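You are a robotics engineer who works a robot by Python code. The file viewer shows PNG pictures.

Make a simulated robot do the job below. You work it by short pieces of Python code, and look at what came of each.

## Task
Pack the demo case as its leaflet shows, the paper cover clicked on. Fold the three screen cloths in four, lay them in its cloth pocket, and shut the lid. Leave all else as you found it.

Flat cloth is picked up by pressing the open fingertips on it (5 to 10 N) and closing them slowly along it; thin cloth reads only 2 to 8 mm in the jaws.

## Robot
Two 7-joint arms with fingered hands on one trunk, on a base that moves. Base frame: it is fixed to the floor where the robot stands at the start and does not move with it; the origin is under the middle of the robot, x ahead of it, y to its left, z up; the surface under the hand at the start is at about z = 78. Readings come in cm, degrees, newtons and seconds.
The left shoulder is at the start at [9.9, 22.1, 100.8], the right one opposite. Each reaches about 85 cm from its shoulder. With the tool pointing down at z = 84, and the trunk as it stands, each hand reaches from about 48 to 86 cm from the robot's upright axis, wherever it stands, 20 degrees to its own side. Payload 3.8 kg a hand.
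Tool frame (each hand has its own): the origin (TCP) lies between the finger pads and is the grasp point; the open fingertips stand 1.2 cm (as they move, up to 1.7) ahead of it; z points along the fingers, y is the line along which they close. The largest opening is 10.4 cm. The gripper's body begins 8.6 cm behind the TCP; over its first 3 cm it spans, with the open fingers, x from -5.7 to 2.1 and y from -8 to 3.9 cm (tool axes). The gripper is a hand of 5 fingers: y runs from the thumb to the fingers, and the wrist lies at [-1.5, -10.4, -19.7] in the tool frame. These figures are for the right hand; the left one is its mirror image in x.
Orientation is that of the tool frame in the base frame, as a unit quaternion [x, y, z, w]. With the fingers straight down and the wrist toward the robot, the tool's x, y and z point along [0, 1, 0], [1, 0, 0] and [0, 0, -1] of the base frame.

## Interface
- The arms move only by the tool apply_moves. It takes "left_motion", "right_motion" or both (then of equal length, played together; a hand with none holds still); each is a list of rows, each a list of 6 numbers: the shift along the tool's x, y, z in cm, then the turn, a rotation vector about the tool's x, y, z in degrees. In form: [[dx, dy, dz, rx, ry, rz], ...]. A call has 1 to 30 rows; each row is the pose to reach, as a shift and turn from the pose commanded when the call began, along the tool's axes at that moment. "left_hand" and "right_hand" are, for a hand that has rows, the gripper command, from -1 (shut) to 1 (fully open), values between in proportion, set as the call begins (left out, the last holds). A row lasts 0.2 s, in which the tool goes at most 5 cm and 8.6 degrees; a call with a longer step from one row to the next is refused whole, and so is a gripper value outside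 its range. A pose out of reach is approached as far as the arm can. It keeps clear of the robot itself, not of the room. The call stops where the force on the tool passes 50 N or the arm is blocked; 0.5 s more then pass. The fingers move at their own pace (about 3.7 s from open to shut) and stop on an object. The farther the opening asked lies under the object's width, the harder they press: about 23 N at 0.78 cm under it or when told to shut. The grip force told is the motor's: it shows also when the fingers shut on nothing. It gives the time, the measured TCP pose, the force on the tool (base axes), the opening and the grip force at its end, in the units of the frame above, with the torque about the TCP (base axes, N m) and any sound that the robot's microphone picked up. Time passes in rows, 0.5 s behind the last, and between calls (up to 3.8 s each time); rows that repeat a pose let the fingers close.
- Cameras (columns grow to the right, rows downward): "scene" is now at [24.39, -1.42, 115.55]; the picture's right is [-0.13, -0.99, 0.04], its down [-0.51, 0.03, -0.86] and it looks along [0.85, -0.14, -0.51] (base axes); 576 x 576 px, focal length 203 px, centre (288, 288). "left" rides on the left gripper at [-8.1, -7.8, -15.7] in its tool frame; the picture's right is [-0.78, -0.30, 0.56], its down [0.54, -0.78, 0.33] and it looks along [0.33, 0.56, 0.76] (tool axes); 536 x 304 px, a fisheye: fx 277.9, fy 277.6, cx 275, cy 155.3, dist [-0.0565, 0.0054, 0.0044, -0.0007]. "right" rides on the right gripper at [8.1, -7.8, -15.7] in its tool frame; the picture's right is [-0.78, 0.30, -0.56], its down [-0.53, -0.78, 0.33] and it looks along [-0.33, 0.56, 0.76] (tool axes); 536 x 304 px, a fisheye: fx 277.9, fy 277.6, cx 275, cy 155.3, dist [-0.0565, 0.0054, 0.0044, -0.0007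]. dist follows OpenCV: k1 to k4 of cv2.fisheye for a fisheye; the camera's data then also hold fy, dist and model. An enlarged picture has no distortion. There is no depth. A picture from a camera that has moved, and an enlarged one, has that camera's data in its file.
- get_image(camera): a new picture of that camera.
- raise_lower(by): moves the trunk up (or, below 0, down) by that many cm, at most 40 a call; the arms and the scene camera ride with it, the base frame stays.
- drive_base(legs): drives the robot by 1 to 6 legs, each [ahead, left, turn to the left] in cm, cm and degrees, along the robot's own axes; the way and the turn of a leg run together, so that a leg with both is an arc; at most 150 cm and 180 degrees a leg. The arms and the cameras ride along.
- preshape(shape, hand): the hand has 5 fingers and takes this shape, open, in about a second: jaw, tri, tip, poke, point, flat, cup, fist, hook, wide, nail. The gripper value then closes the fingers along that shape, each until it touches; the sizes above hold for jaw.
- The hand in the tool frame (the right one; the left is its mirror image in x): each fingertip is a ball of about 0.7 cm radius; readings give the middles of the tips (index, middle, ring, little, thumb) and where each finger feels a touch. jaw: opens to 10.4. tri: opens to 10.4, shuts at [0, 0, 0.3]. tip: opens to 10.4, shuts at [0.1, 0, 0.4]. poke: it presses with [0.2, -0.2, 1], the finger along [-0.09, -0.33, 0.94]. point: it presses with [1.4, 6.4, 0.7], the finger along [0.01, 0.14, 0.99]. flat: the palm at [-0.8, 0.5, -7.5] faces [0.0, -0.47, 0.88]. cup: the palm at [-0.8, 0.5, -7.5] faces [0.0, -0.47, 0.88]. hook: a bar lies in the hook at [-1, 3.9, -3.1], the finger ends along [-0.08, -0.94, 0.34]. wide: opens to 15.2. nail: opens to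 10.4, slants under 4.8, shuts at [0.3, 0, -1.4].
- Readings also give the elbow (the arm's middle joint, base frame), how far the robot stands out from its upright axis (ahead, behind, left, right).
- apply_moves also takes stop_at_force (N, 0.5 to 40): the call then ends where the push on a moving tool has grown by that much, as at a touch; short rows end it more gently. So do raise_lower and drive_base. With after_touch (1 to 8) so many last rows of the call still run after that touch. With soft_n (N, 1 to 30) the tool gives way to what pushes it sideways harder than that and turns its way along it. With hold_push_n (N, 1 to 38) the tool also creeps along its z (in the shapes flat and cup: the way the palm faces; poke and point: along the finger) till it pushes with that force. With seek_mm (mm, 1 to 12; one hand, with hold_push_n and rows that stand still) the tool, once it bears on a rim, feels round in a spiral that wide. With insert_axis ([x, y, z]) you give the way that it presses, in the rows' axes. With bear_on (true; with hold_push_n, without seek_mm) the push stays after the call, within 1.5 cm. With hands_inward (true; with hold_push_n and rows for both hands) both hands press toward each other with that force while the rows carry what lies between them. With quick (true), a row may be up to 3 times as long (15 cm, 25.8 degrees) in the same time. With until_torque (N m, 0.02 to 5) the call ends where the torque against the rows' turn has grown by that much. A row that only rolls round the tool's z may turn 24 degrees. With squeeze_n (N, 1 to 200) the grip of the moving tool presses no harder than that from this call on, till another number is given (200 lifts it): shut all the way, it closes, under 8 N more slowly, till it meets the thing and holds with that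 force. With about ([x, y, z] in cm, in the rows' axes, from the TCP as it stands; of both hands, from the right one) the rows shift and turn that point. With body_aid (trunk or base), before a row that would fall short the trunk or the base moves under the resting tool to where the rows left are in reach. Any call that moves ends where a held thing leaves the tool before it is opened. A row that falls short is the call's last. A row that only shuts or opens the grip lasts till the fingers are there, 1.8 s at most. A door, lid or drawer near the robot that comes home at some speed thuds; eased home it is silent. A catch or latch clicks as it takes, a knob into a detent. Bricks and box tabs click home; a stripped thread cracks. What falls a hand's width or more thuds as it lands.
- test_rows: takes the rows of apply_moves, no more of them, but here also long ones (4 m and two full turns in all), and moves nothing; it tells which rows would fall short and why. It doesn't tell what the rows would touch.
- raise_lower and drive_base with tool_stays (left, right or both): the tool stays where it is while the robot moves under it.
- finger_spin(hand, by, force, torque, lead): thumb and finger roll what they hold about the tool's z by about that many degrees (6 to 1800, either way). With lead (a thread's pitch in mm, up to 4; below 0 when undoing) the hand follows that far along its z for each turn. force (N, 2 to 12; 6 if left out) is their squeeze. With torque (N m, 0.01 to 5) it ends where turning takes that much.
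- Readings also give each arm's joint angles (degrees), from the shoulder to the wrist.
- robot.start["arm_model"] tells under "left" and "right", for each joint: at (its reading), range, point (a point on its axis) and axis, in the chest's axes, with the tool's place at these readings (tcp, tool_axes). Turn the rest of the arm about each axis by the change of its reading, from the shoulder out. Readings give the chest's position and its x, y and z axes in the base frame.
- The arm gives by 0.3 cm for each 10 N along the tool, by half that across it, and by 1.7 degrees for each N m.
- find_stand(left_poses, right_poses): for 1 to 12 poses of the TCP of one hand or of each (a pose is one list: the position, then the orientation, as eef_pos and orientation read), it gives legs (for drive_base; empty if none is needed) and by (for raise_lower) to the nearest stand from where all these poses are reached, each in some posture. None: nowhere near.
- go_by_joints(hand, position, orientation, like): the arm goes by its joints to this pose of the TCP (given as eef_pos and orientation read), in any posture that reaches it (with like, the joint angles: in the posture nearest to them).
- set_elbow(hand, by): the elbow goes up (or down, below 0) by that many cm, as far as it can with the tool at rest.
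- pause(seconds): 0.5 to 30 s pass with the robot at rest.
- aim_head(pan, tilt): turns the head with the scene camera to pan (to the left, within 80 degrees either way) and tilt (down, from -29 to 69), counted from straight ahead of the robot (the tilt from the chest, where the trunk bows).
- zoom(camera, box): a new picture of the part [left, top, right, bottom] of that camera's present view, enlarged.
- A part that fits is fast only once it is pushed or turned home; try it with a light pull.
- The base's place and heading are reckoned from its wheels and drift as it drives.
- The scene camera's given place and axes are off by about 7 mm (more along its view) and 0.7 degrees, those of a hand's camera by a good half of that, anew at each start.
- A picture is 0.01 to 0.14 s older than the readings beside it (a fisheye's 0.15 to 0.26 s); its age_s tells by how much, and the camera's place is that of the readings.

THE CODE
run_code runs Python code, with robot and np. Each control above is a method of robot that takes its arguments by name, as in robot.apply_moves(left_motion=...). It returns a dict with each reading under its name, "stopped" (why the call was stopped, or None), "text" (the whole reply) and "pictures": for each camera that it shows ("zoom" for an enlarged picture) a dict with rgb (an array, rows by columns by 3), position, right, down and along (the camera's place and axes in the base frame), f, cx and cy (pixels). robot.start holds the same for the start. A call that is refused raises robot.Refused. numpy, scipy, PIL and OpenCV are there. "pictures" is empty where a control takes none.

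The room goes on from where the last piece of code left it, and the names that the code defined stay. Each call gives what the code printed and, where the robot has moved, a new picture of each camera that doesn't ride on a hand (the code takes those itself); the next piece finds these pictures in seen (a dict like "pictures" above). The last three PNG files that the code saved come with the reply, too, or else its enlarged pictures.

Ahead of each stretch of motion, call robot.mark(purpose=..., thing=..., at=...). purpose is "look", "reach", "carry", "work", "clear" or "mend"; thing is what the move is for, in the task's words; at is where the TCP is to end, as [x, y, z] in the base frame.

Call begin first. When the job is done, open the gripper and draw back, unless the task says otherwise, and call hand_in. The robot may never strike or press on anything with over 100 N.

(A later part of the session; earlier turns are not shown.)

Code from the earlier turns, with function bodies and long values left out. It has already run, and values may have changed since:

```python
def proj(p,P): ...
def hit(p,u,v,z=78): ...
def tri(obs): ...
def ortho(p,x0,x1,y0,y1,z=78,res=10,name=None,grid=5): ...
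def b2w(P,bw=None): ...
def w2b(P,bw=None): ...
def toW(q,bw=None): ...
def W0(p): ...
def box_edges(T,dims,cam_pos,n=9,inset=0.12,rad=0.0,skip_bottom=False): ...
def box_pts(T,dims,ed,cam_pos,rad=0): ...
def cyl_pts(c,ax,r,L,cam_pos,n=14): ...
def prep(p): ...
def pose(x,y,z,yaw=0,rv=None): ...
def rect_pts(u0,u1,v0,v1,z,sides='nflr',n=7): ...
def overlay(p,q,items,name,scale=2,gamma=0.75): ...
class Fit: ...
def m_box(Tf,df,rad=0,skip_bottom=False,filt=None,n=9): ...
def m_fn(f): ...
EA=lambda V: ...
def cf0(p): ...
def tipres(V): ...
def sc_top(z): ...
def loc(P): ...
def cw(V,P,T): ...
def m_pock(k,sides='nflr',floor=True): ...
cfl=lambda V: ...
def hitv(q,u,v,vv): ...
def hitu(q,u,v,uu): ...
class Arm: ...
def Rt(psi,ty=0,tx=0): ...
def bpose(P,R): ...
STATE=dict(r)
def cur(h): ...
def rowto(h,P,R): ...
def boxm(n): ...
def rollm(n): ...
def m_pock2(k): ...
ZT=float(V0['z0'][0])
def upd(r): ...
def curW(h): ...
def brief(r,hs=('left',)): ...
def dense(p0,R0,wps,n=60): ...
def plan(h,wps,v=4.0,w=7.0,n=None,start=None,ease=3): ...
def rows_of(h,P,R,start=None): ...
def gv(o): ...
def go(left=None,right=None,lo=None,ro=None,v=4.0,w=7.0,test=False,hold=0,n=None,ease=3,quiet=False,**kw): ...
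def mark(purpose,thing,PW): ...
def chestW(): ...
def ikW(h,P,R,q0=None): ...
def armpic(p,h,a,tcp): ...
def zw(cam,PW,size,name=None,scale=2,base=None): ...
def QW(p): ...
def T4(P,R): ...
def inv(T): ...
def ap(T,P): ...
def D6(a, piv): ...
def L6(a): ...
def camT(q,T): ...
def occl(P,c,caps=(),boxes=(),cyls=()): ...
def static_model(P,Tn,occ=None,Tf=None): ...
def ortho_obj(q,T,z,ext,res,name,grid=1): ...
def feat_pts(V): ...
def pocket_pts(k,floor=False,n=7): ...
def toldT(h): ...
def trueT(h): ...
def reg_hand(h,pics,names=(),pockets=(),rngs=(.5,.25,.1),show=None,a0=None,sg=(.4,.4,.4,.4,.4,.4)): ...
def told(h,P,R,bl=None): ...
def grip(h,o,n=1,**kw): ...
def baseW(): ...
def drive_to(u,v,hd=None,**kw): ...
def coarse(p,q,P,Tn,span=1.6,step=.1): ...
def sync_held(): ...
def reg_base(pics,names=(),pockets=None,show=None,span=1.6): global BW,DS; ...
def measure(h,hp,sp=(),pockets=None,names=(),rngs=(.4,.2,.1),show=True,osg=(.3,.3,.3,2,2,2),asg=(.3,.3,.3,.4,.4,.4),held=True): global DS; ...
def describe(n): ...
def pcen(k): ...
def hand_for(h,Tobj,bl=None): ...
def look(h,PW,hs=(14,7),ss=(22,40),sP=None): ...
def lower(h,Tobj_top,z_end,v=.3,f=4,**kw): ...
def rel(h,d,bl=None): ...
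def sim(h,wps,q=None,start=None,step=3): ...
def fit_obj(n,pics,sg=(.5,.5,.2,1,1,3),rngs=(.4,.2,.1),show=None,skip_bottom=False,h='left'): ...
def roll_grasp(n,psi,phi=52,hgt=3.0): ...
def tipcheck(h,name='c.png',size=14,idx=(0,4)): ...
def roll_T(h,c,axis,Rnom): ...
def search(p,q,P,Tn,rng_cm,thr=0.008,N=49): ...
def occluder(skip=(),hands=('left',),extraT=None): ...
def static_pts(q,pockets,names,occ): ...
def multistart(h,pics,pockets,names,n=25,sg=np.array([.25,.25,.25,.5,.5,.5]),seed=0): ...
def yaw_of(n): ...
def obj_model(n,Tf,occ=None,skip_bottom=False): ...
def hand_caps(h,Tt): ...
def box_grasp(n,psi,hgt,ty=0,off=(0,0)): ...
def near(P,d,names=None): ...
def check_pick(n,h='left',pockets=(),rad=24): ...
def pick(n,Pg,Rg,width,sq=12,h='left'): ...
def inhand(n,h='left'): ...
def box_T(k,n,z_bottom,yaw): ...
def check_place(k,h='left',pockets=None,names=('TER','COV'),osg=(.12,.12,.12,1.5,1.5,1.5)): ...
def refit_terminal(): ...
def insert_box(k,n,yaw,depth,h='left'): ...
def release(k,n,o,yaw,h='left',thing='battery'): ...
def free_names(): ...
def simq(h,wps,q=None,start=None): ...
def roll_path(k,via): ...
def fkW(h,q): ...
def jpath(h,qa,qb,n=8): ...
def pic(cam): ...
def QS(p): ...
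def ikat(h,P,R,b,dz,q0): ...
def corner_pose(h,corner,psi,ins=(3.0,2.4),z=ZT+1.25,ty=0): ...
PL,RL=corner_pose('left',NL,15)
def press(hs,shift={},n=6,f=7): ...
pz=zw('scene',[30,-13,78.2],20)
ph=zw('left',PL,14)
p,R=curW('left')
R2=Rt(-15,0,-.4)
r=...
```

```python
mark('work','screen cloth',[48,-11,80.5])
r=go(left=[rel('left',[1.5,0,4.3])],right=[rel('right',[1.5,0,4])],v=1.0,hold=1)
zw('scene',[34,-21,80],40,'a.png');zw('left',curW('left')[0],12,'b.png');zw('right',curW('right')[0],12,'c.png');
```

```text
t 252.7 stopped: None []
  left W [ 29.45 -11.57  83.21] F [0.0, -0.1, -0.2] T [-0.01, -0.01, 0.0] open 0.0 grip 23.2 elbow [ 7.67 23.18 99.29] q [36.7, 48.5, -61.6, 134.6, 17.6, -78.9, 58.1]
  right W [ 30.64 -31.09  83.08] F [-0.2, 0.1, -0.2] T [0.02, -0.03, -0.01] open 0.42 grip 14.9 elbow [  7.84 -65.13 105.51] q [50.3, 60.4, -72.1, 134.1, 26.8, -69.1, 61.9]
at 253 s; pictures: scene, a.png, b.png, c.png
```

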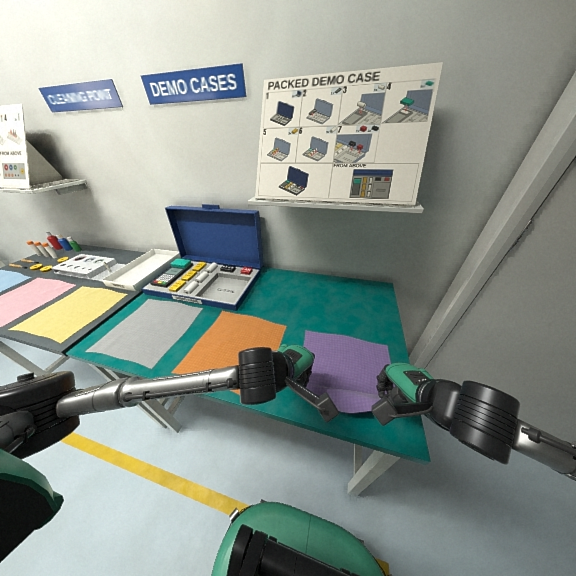

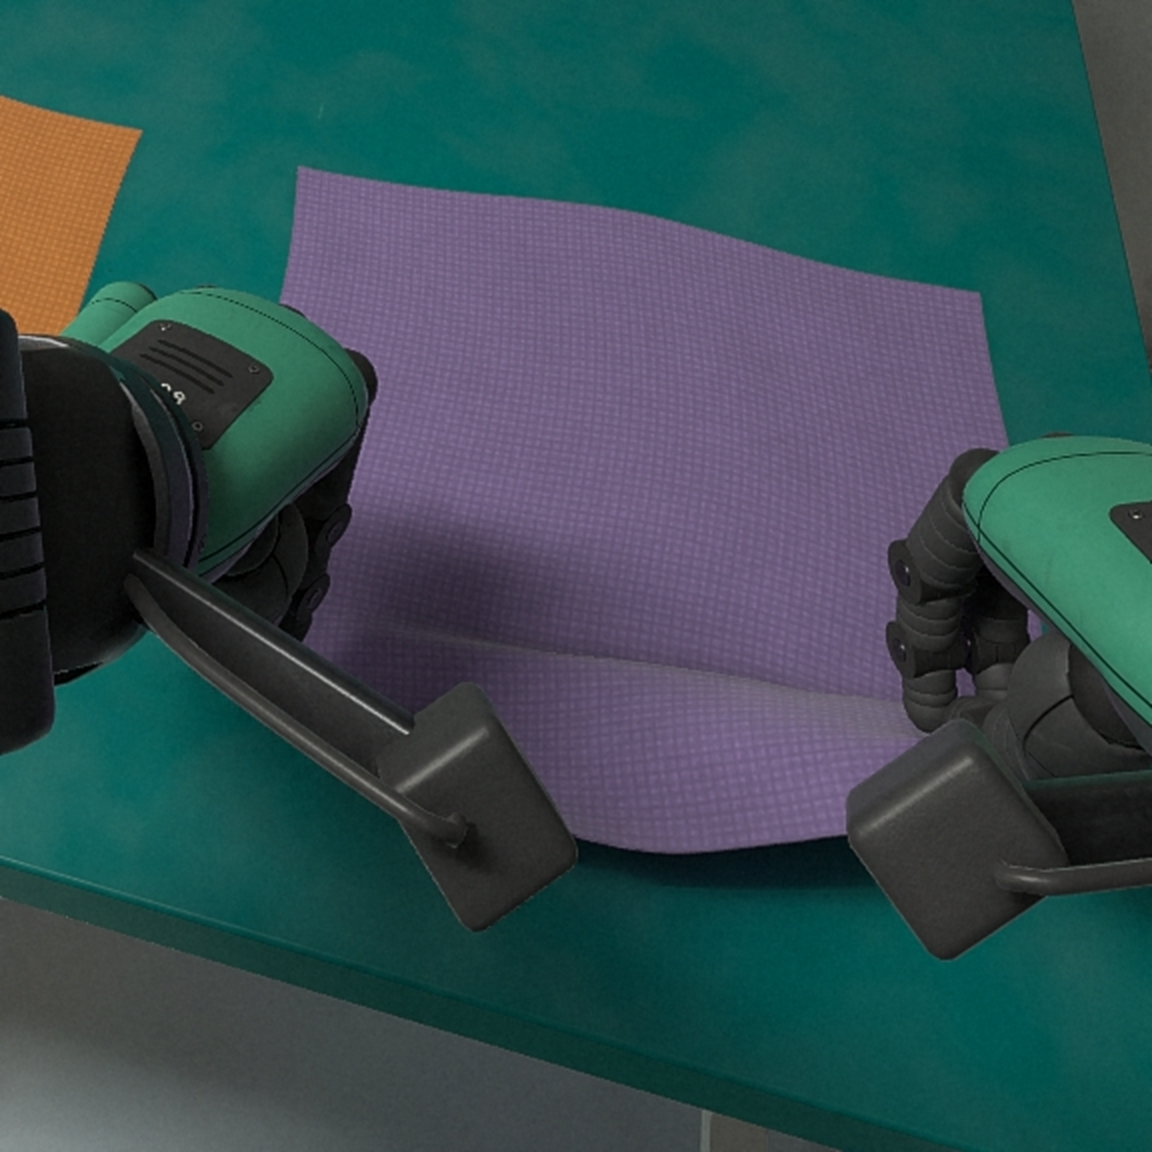

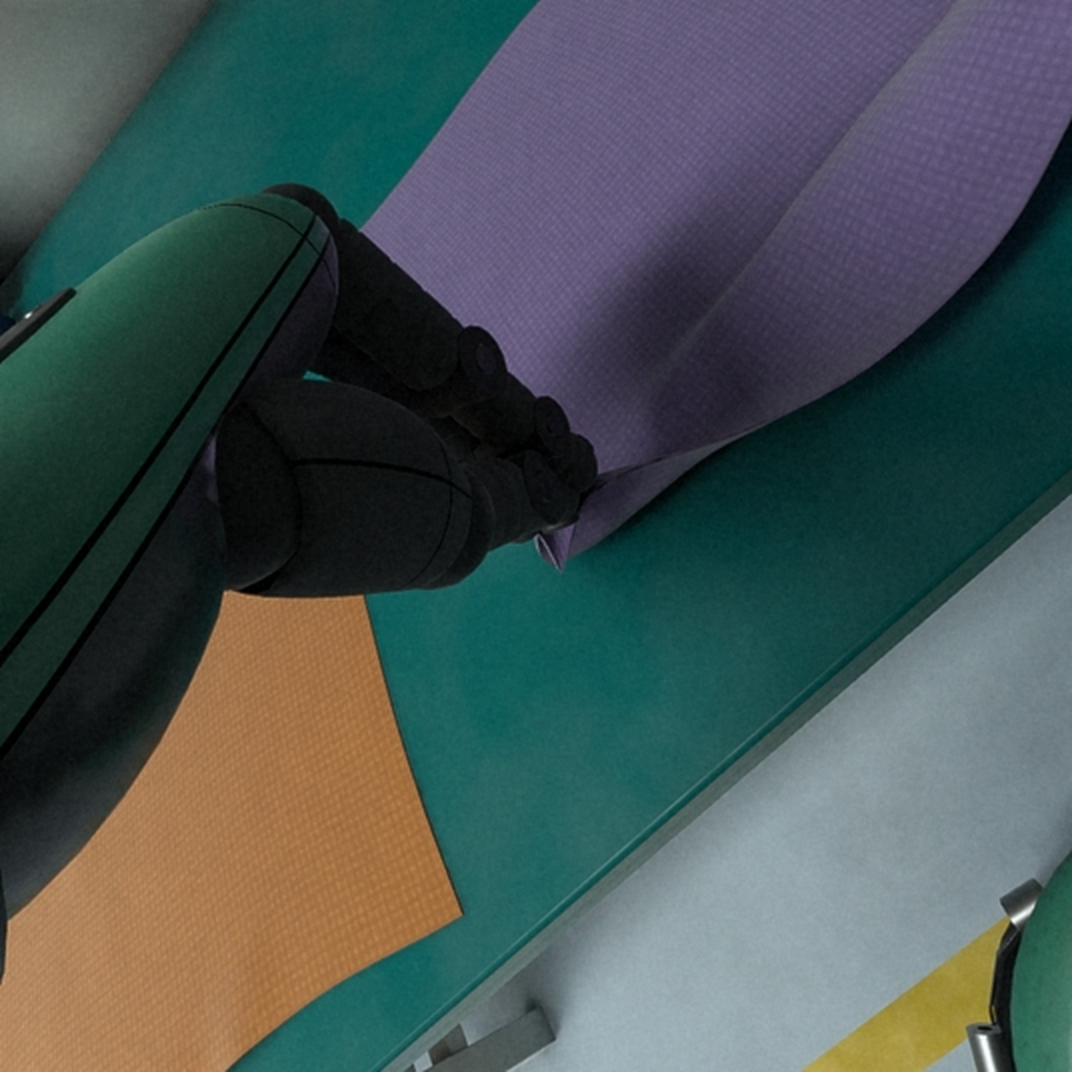

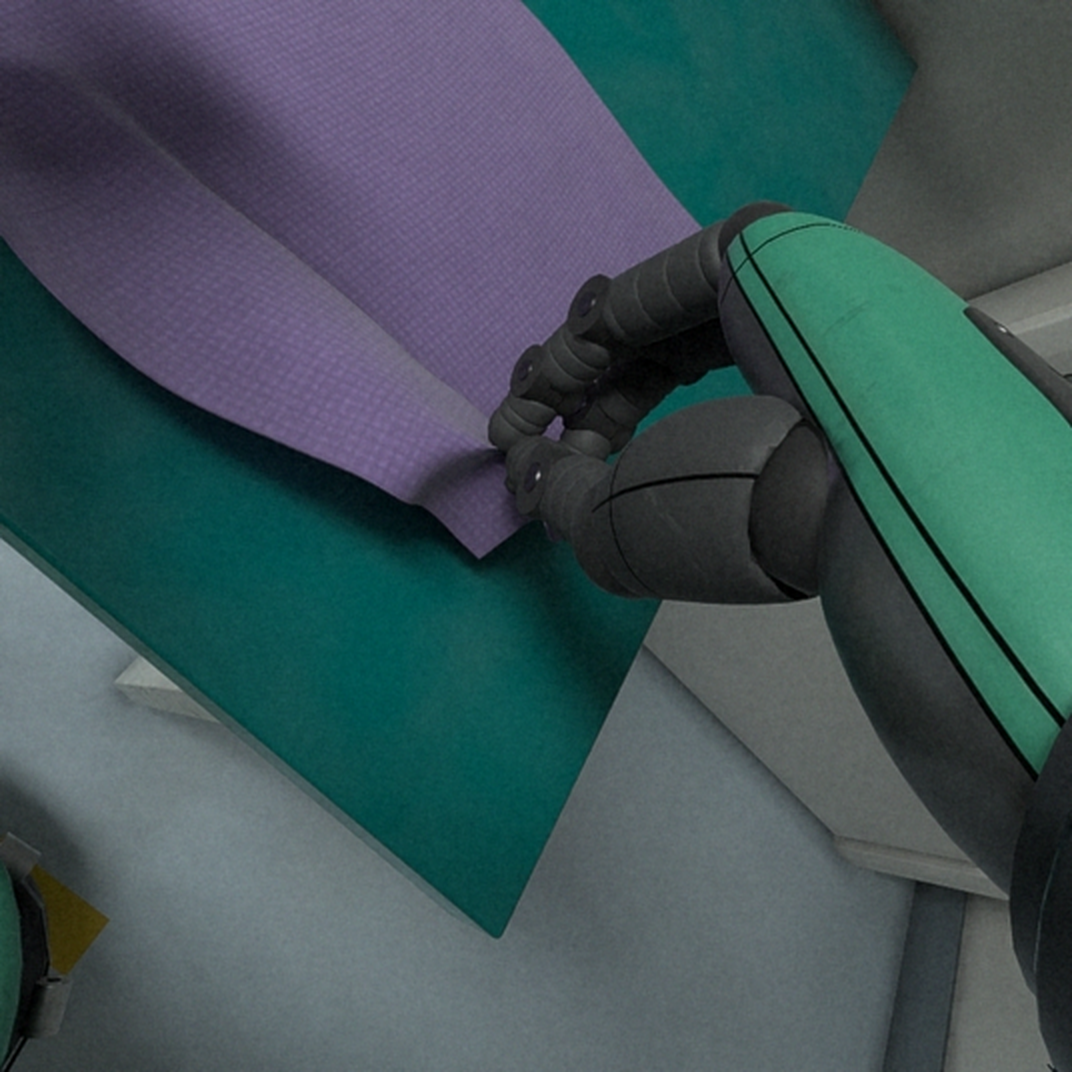

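```python
pz=zw('scene',[42,-21,78.2],42);qz=QS(pz);ortho(qz,22,56,-40,-3,ZT+.2,25,'c.png',1)
L=[([35,-11.3,88.2],Rt(-12,-3),4),([41,-11.2,88],Rt(-8,-6),4),([48,-11.0,82.3],Rt(-3,-9))]
Rr=[([35,-31.2,86.6],Rt(12,3),4),([40,-31.2,86.4],Rt(8,6),4),([45.7,-31.2,82.3],Rt(3,9))]
go(left=L,right=Rr,test=True)
r=go(left=L,right=Rr,v=1.8,hold=2)
pz=zw('scene',[42,-21,80],40,'a.png');zw('right',curW('right')[0],14,'b.png');
```

```text
8 rows: every row is in reach
left 
t 256.3 stopped: None [('left_mean force', [0.05, -0.09, 0.05]), ('right_mean force', [0.21, 0.27, 0.05])]
  left W [ 48.04 -10.93  82.38] F [-0.3, -0.2, 0.3] T [0.03, -0.01, 0.03] open 0.0 grip 23.0 elbow [14.09 16.86 98.8 ] q [47.8, 32.8, -53.2, 96.8, 29.5, -66.3, 50.8]
  right W [ 45.67 -31.14  82.24] F [0.1, 0.1, 0.0] T [0.01, 0.02, 0.01] open 0.42 grip 14.7 elbow [ 13.06 -60.38 103.52] q [55.8, 46.2, -66.5, 103.7, 36.3, -59.6, 59.1]
at 257 s; pictures: scene, c.png, a.png, b.png
```

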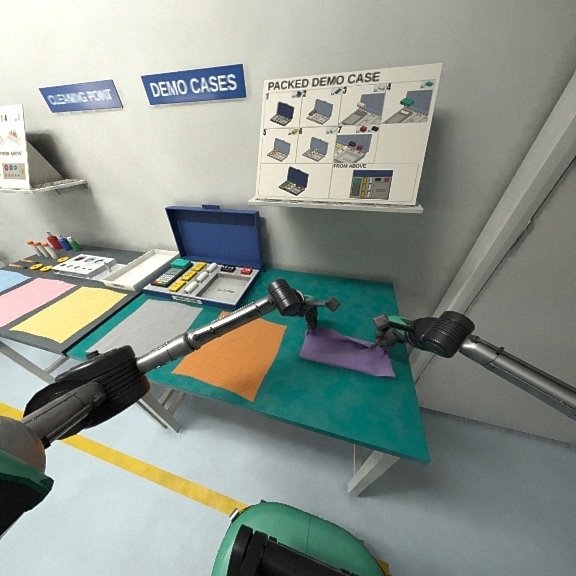

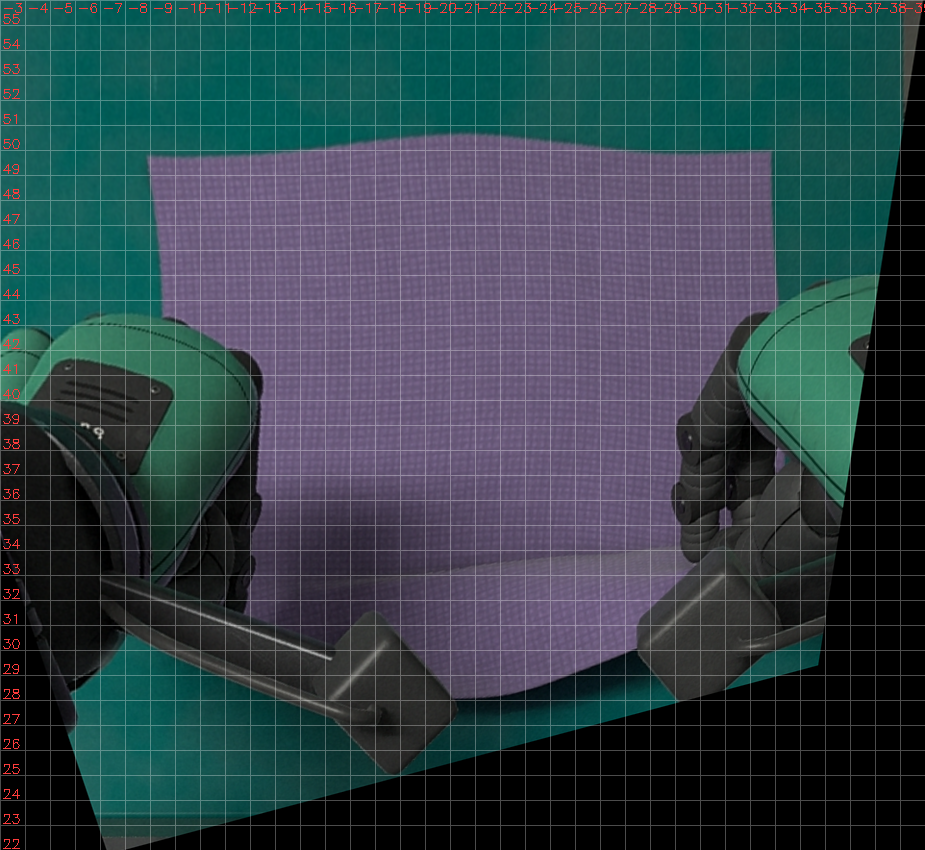

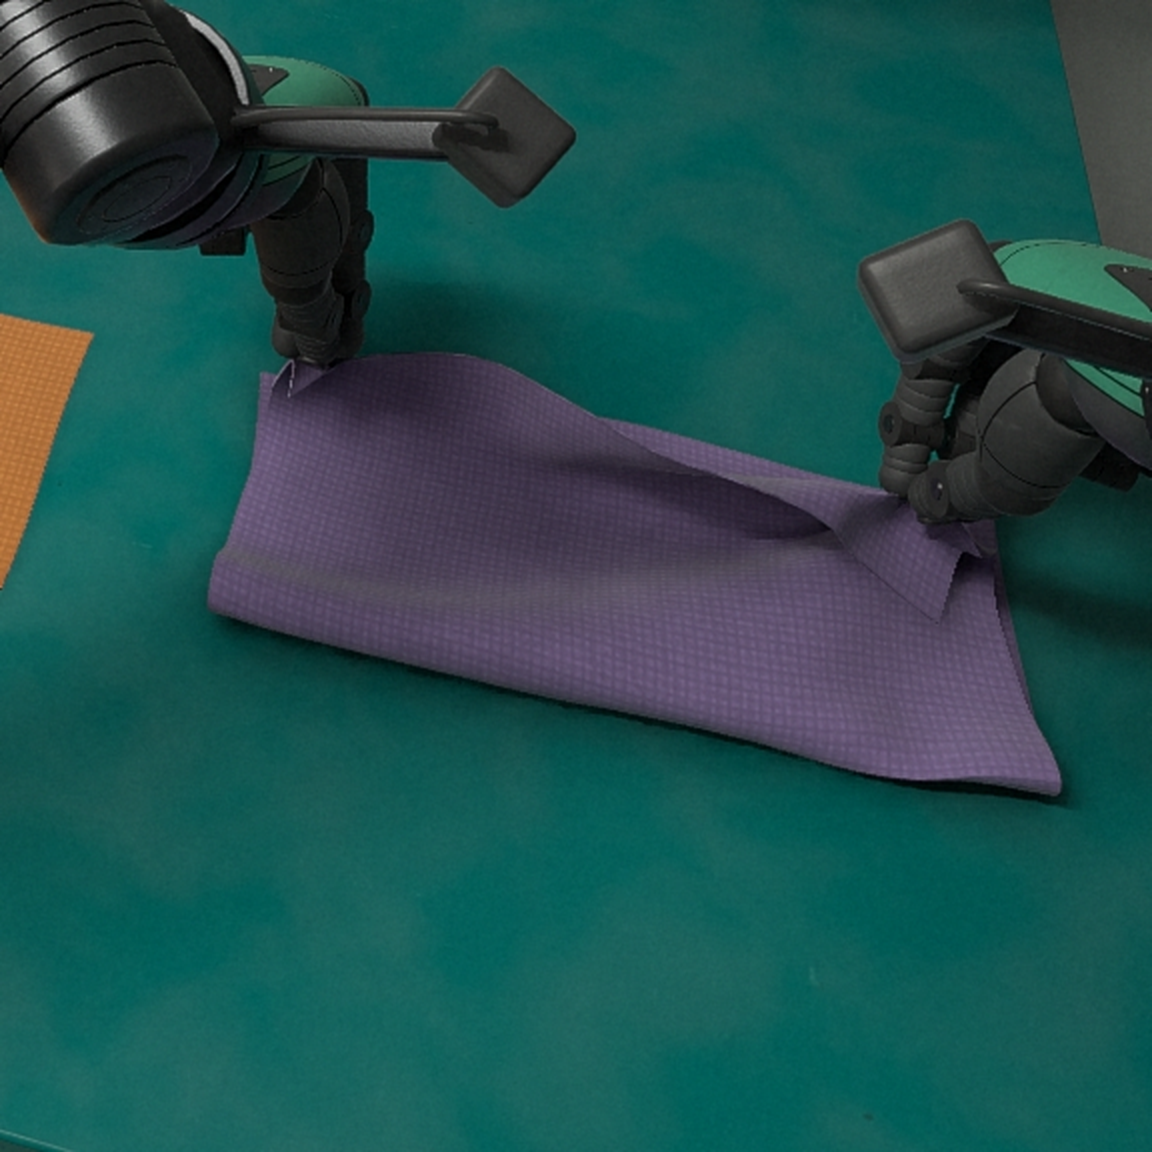

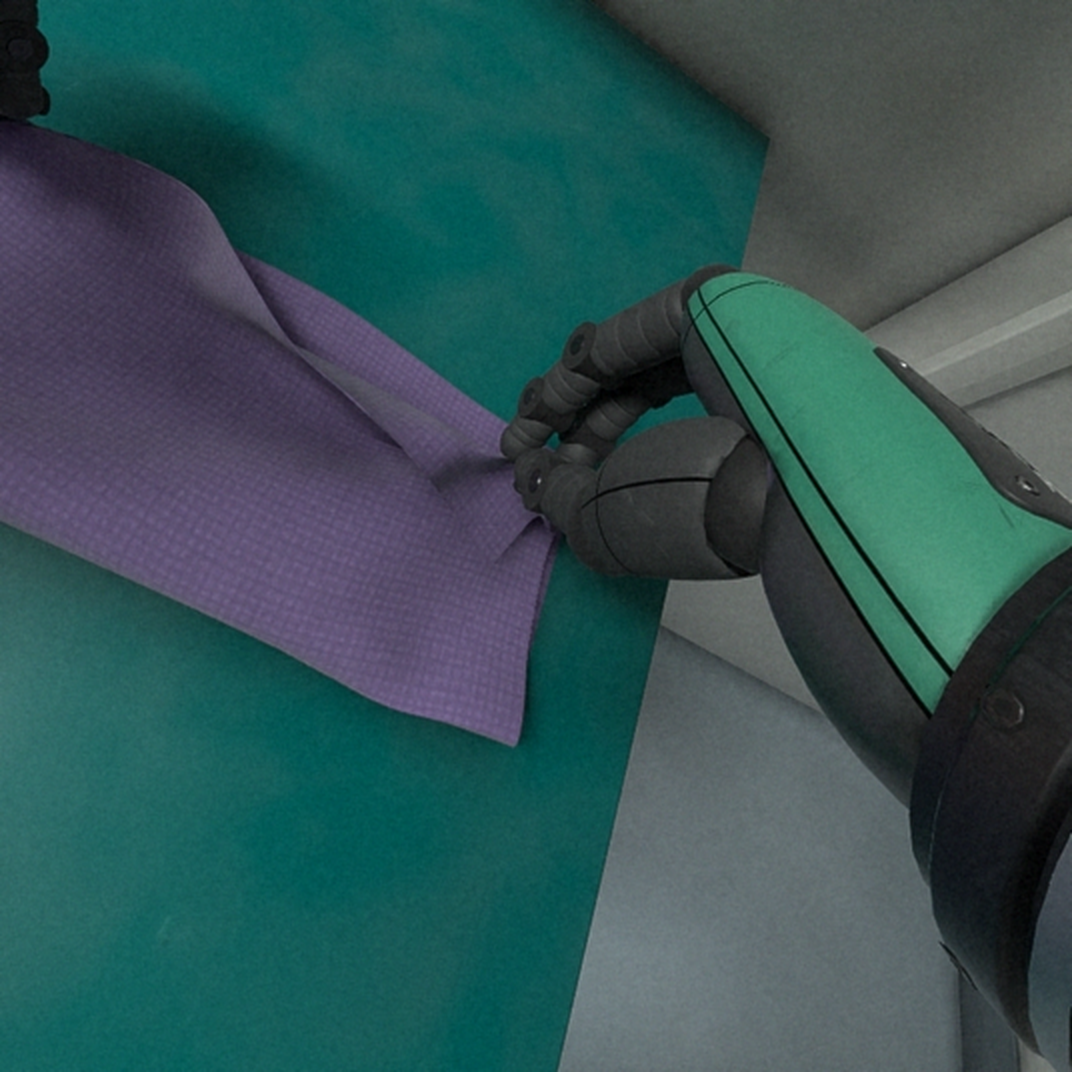

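```python
ortho(QS(pz),30,56,-40,-3,ZT+.3,28,'a.png',1);zw('left',curW('left')[0],14,'b.png');
```

```text
at 257 s; pictures: a.png, b.png
```

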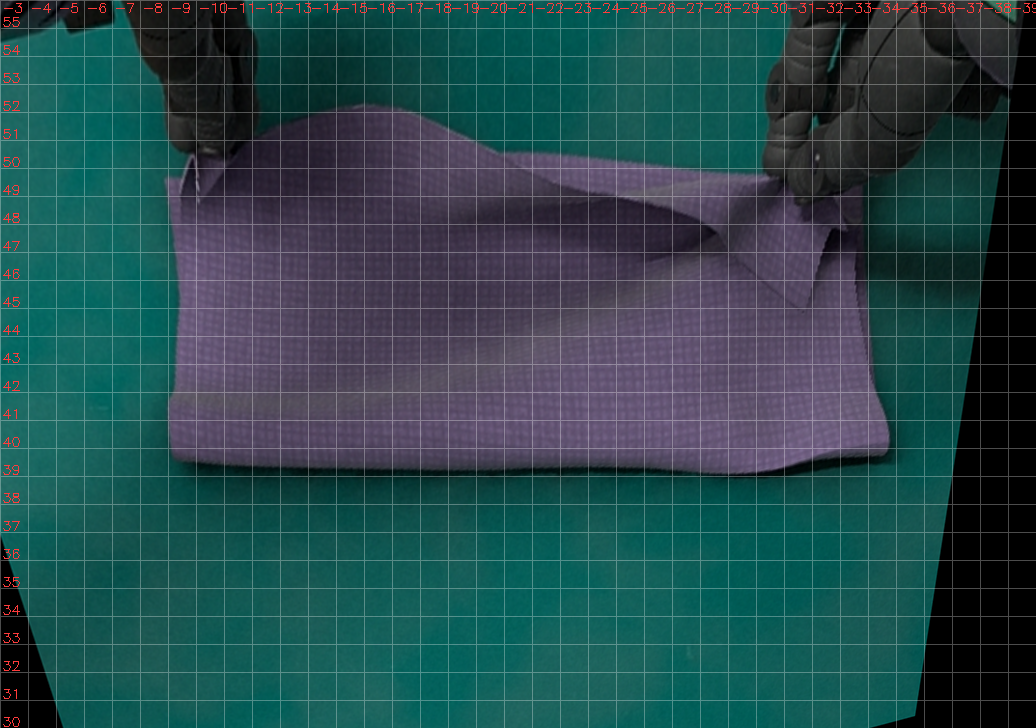

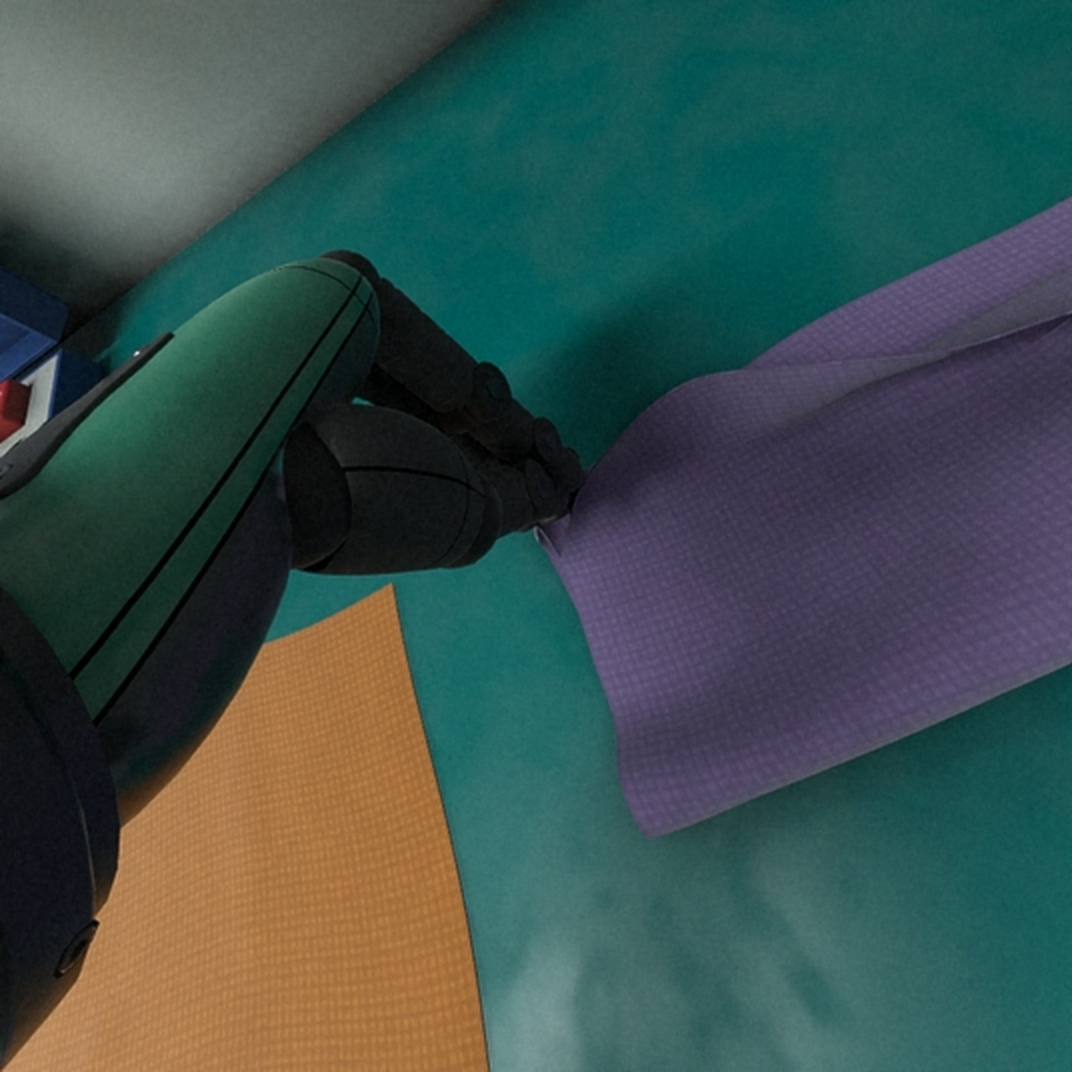

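```python
L=[([48.0,-10.9,80.5],Rt(-3,-9,-8))];Rr=[([45.6,-31.2,81.2],Rt(3,9,-32))]
go(left=L,right=Rr,test=True)
r=go(left=L,right=Rr,v=1,w=6,hold=1)
zw('scene',[44,-21,80],34,'b.png')
mark('clear','screen cloth',[50,-10,85])
r=upd(robot.apply_moves(left_motion=[[0]*6]*2,right_motion=[[0]*6]*2,left_hand=gv(3),right_hand=gv(3.5)));brief(r,('left','right'))
pz=zw('scene',[44,-21,80],34,'a.png');
```

```text
7 rows: every row is in reach
left 
t 258.0 stopped: stopped in row 6 (right hand): the held thing left the tool; the commanded pose is now the measured one []
  left W [ 47.96 -10.93  80.96] F [0.2, 0.1, 0.4] T [0.0, 0.03, -0.01] open 0.0 grip 22.5 elbow [15.02 15.75 99.  ] q [49.6, 30.4, -53.2, 91.1, 35.2, -68.8, 46.9]
  right W [ 45.61 -31.25  81.35] F [0.1, -0.1, 0.2] T [0.02, 0.01, -0.02] open 0.02 grip 0.0 elbow [ 17.76 -55.62 104.39] q [64.2, 34.8, -65.6, 81.1, 62.9, -74.4, 38.6]
t 259.6 stopped: None [('left_mean force', [0.04, -0.04, 0.12]), ('right_mean force', [0.03, 0.24, 0.01])]
  left W [ 47.95 -10.96  80.99] F [0.1, 0.0, 0.1] T [0.0, 0.0, 0.02] open 3.04 grip 0.1 elbow [15.02 15.75 99.  ] q [49.6, 30.3, -53.2, 91.1, 35.1, -68.8, 47.0]
  right W [ 45.56 -31.27  81.35] F [0.0, 0.2, 0.0] T [-0.01, 0.0, -0.01] open 3.58 grip 0.0 elbow [ 17.76 -55.62 104.39] q [64.2, 34.8, -65.6, 81.1, 62.9, -74.5, 38.6]
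at 260 s; pictures: scene, b.png, a.png
```

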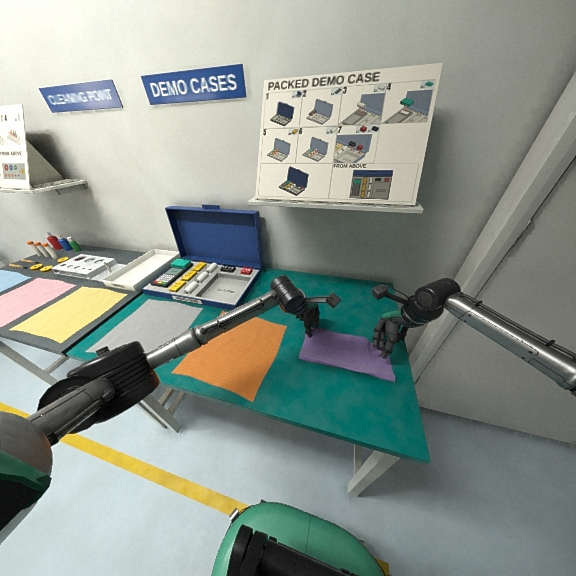

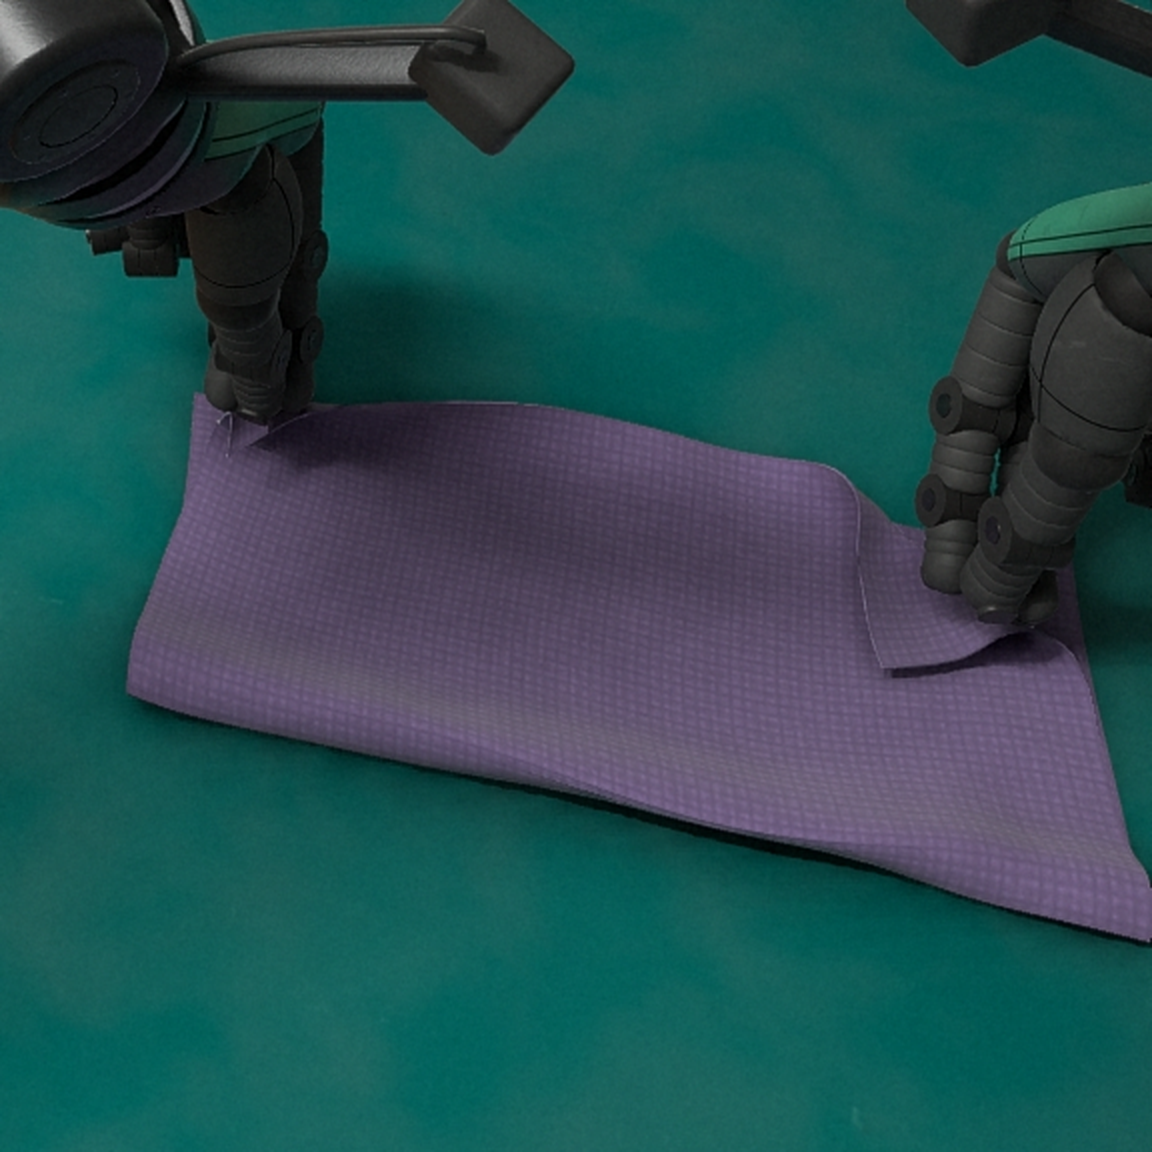

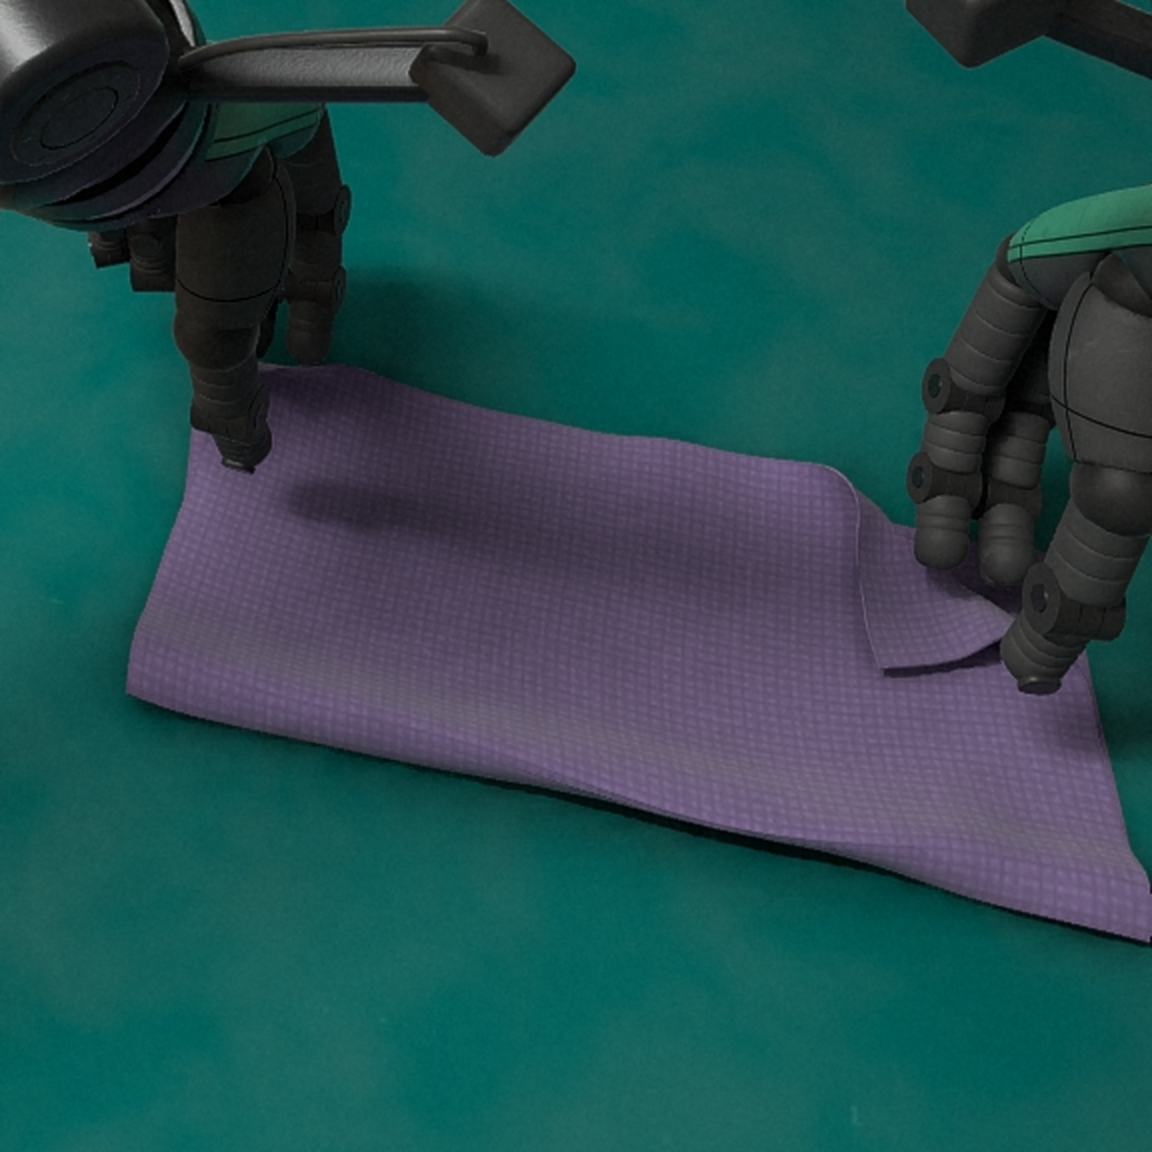

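```python
pz=zw('scene',[45,-28,79],20,'a.png');ph=zw('right',[45,-29,79],12,'b.png');ortho(QS(pz),36,54,-38,-20,ZT+.6,50,'c.png',1)
print(ap(trueT('right'),np.array(STATE['right_fingertips']))[[0,1,4]])
```

```text
[[ 47.62 -30.04  80.42]
 [ 47.79 -31.83  80.17]
 [ 43.19 -31.48  82.44]]
at 260 s; pictures: a.png, b.png, c.png
```

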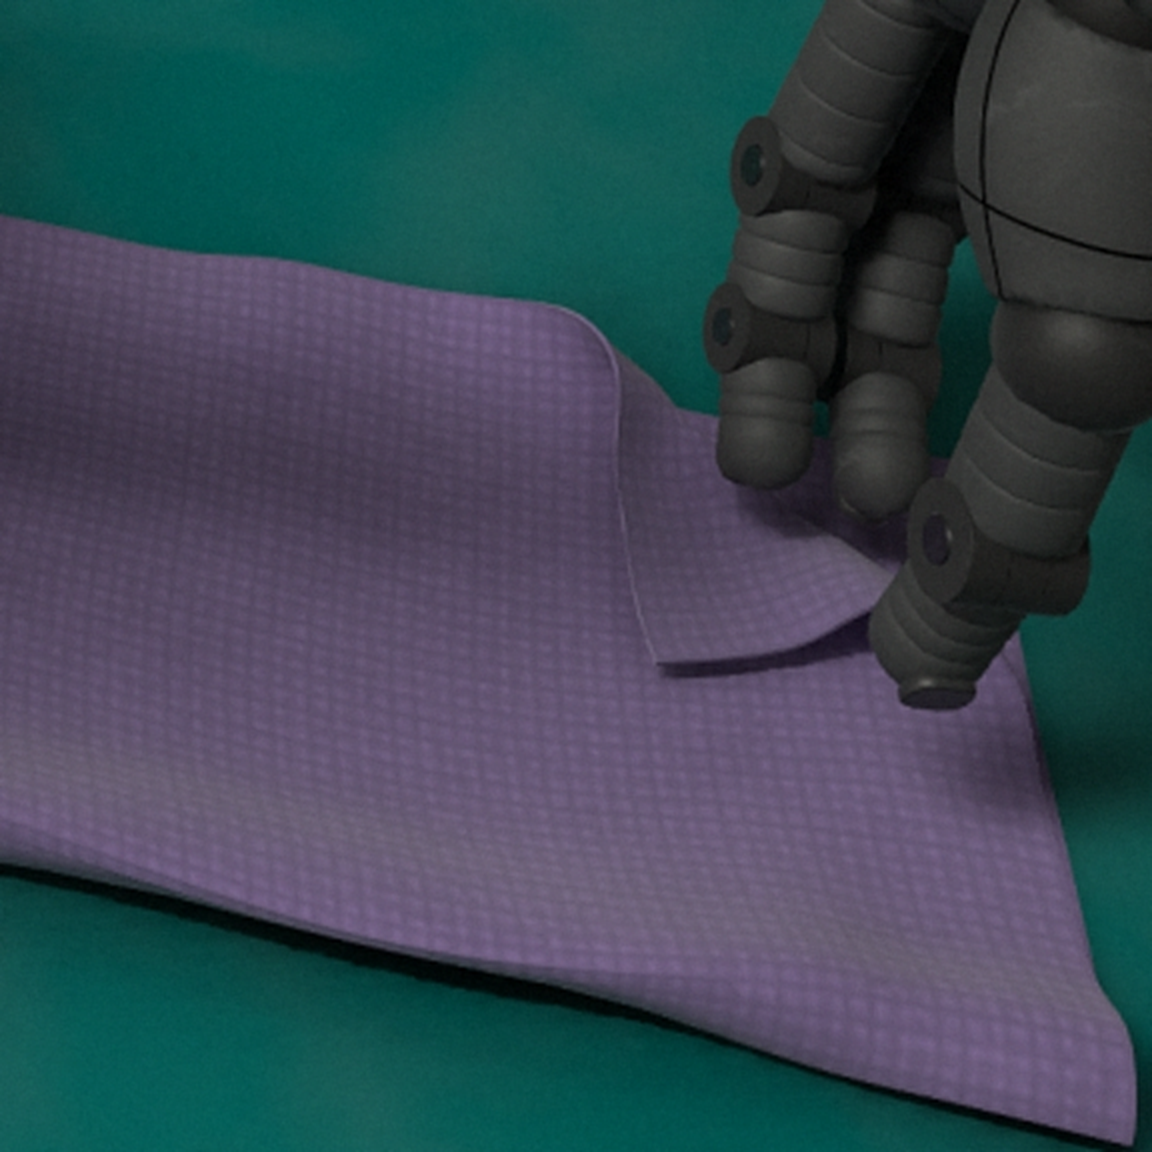

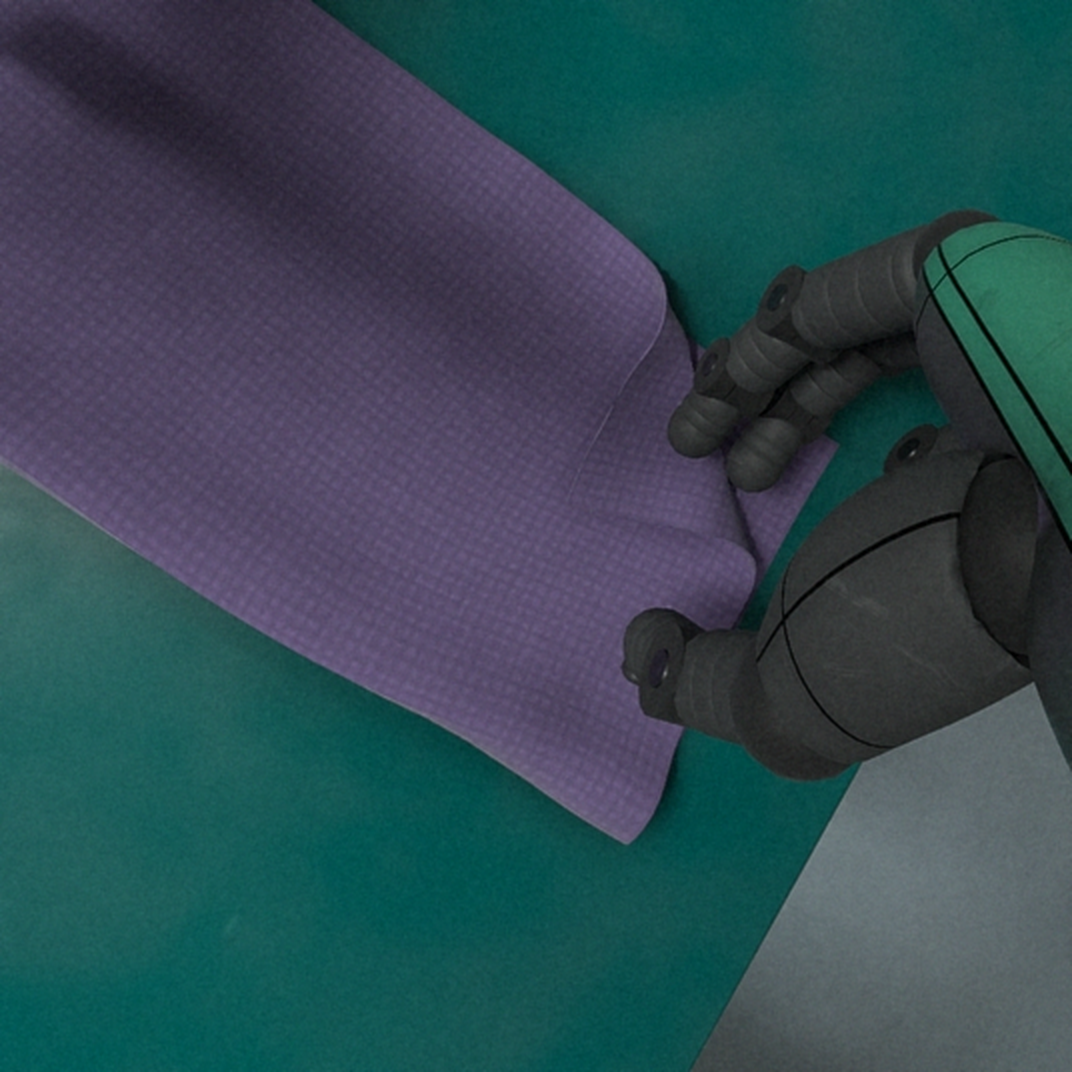

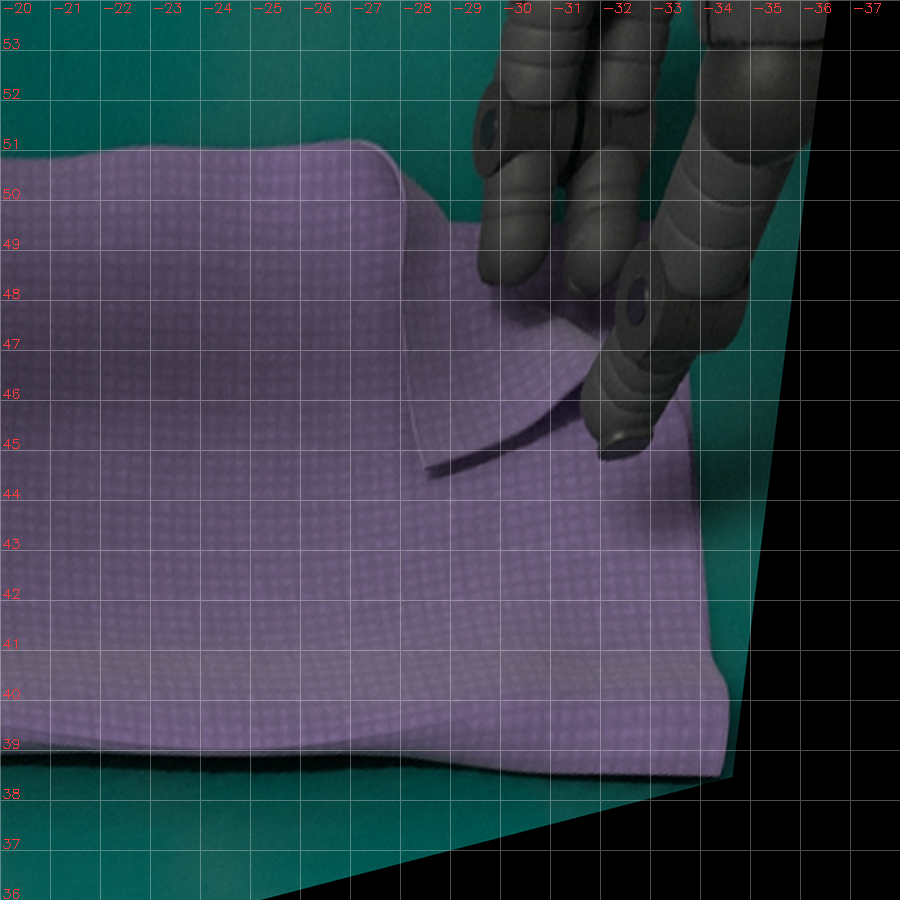

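```python
qa,qb=QS(pz),QS(ph)
print('flap corner',tri([(qa,657/2,663/2),(qb,568/2,497/2)]))
print('crease end',tri([(qa,612/2,352/2),(qb,665/2,305/2)]))
print('fold right',tri([(qa,1134/2,1143/2),(qb,629/2,843/2)]))
print('bottom corner',hit(qb,838/2,441/2,ZT+.15))
T=trueT('right');tp=ap(T,np.array(STATE['right_fingertips']))
print(proj(qa,tp[[0,1,4]])*2)
```

```text
flap corner (array([ 44.7 , -28.63,  78.58]), [0.09507489920516021, 0.09507489920514971])
crease end (array([ 50.01, -27.92,  79.17]), [0.018135204970635685, 0.018135204970621033])
fold right (array([ 38.55, -34.59,  78.72]), [0.16832828868946276, 0.1683282886894761])
bottom corner [ 49.99 -34.12  78.22]
[[779.84 452.54]
 [900.16 477.86]
 [943.35 642.12]]
at 260 s; pictures: none, as the robot has not moved
```

```python
Rs=Rt(3,3,-28);tipm=np.array(STATE['right_fingertips'])[[0,1]].mean(0)
def tipat(P): return told('right',np.array(P)-Rs@tipm,Rs)
R2=Rt(-90,0,.8);P2=np.array([44.5,-11.55,ZT+1.3])
L=[rel('left',[0,0,3.5],2),told('left',P2+[0,0,2.5],R2)]
Rr=[rel('right',[0,.3,1.3],.8),tipat([45.8,-25.2,81.2])+(1,),tipat([45.8,-25.2,79.6])]
go(left=L,right=Rr,test=True)
mark('mend','screen cloth',[50,-33,80.5])
r=go(left=L,right=Rr,lo=5,v=2,w=8,hold=1)
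zw('scene',[45,-28,79],20,'a.png');print(ap(trueT('right'),np.array(STATE['right_fingertips']))[[0,1,4]])
```

```text
15 rows: every row is in reach
left 
t 262.8 stopped: None []
  left W [ 44.38 -11.64  81.54] F [0.1, 0.1, -0.1] T [-0.02, 0.01, 0.0] open 4.92 grip 0.0 elbow [ 17.34  15.5  101.49] q [57.1, 29.8, -54.6, 75.3, 86.5, -72.1, -60.6]
  right W [ 43.83 -25.37  80.82] F [0.1, 0.1, 0.2] T [-0.01, 0.01, -0.01] open 3.58 grip 0.0 elbow [ 20.09 -50.75 104.11] q [66.7, 24.5, -69.7, 77.9, 57.8, -82.0, 45.9]
[[ 45.81 -24.28  79.65]
 [ 45.97 -26.09  79.6 ]
 [ 41.5  -25.49  82.07]]
at 263 s; pictures: scene, a.png
```

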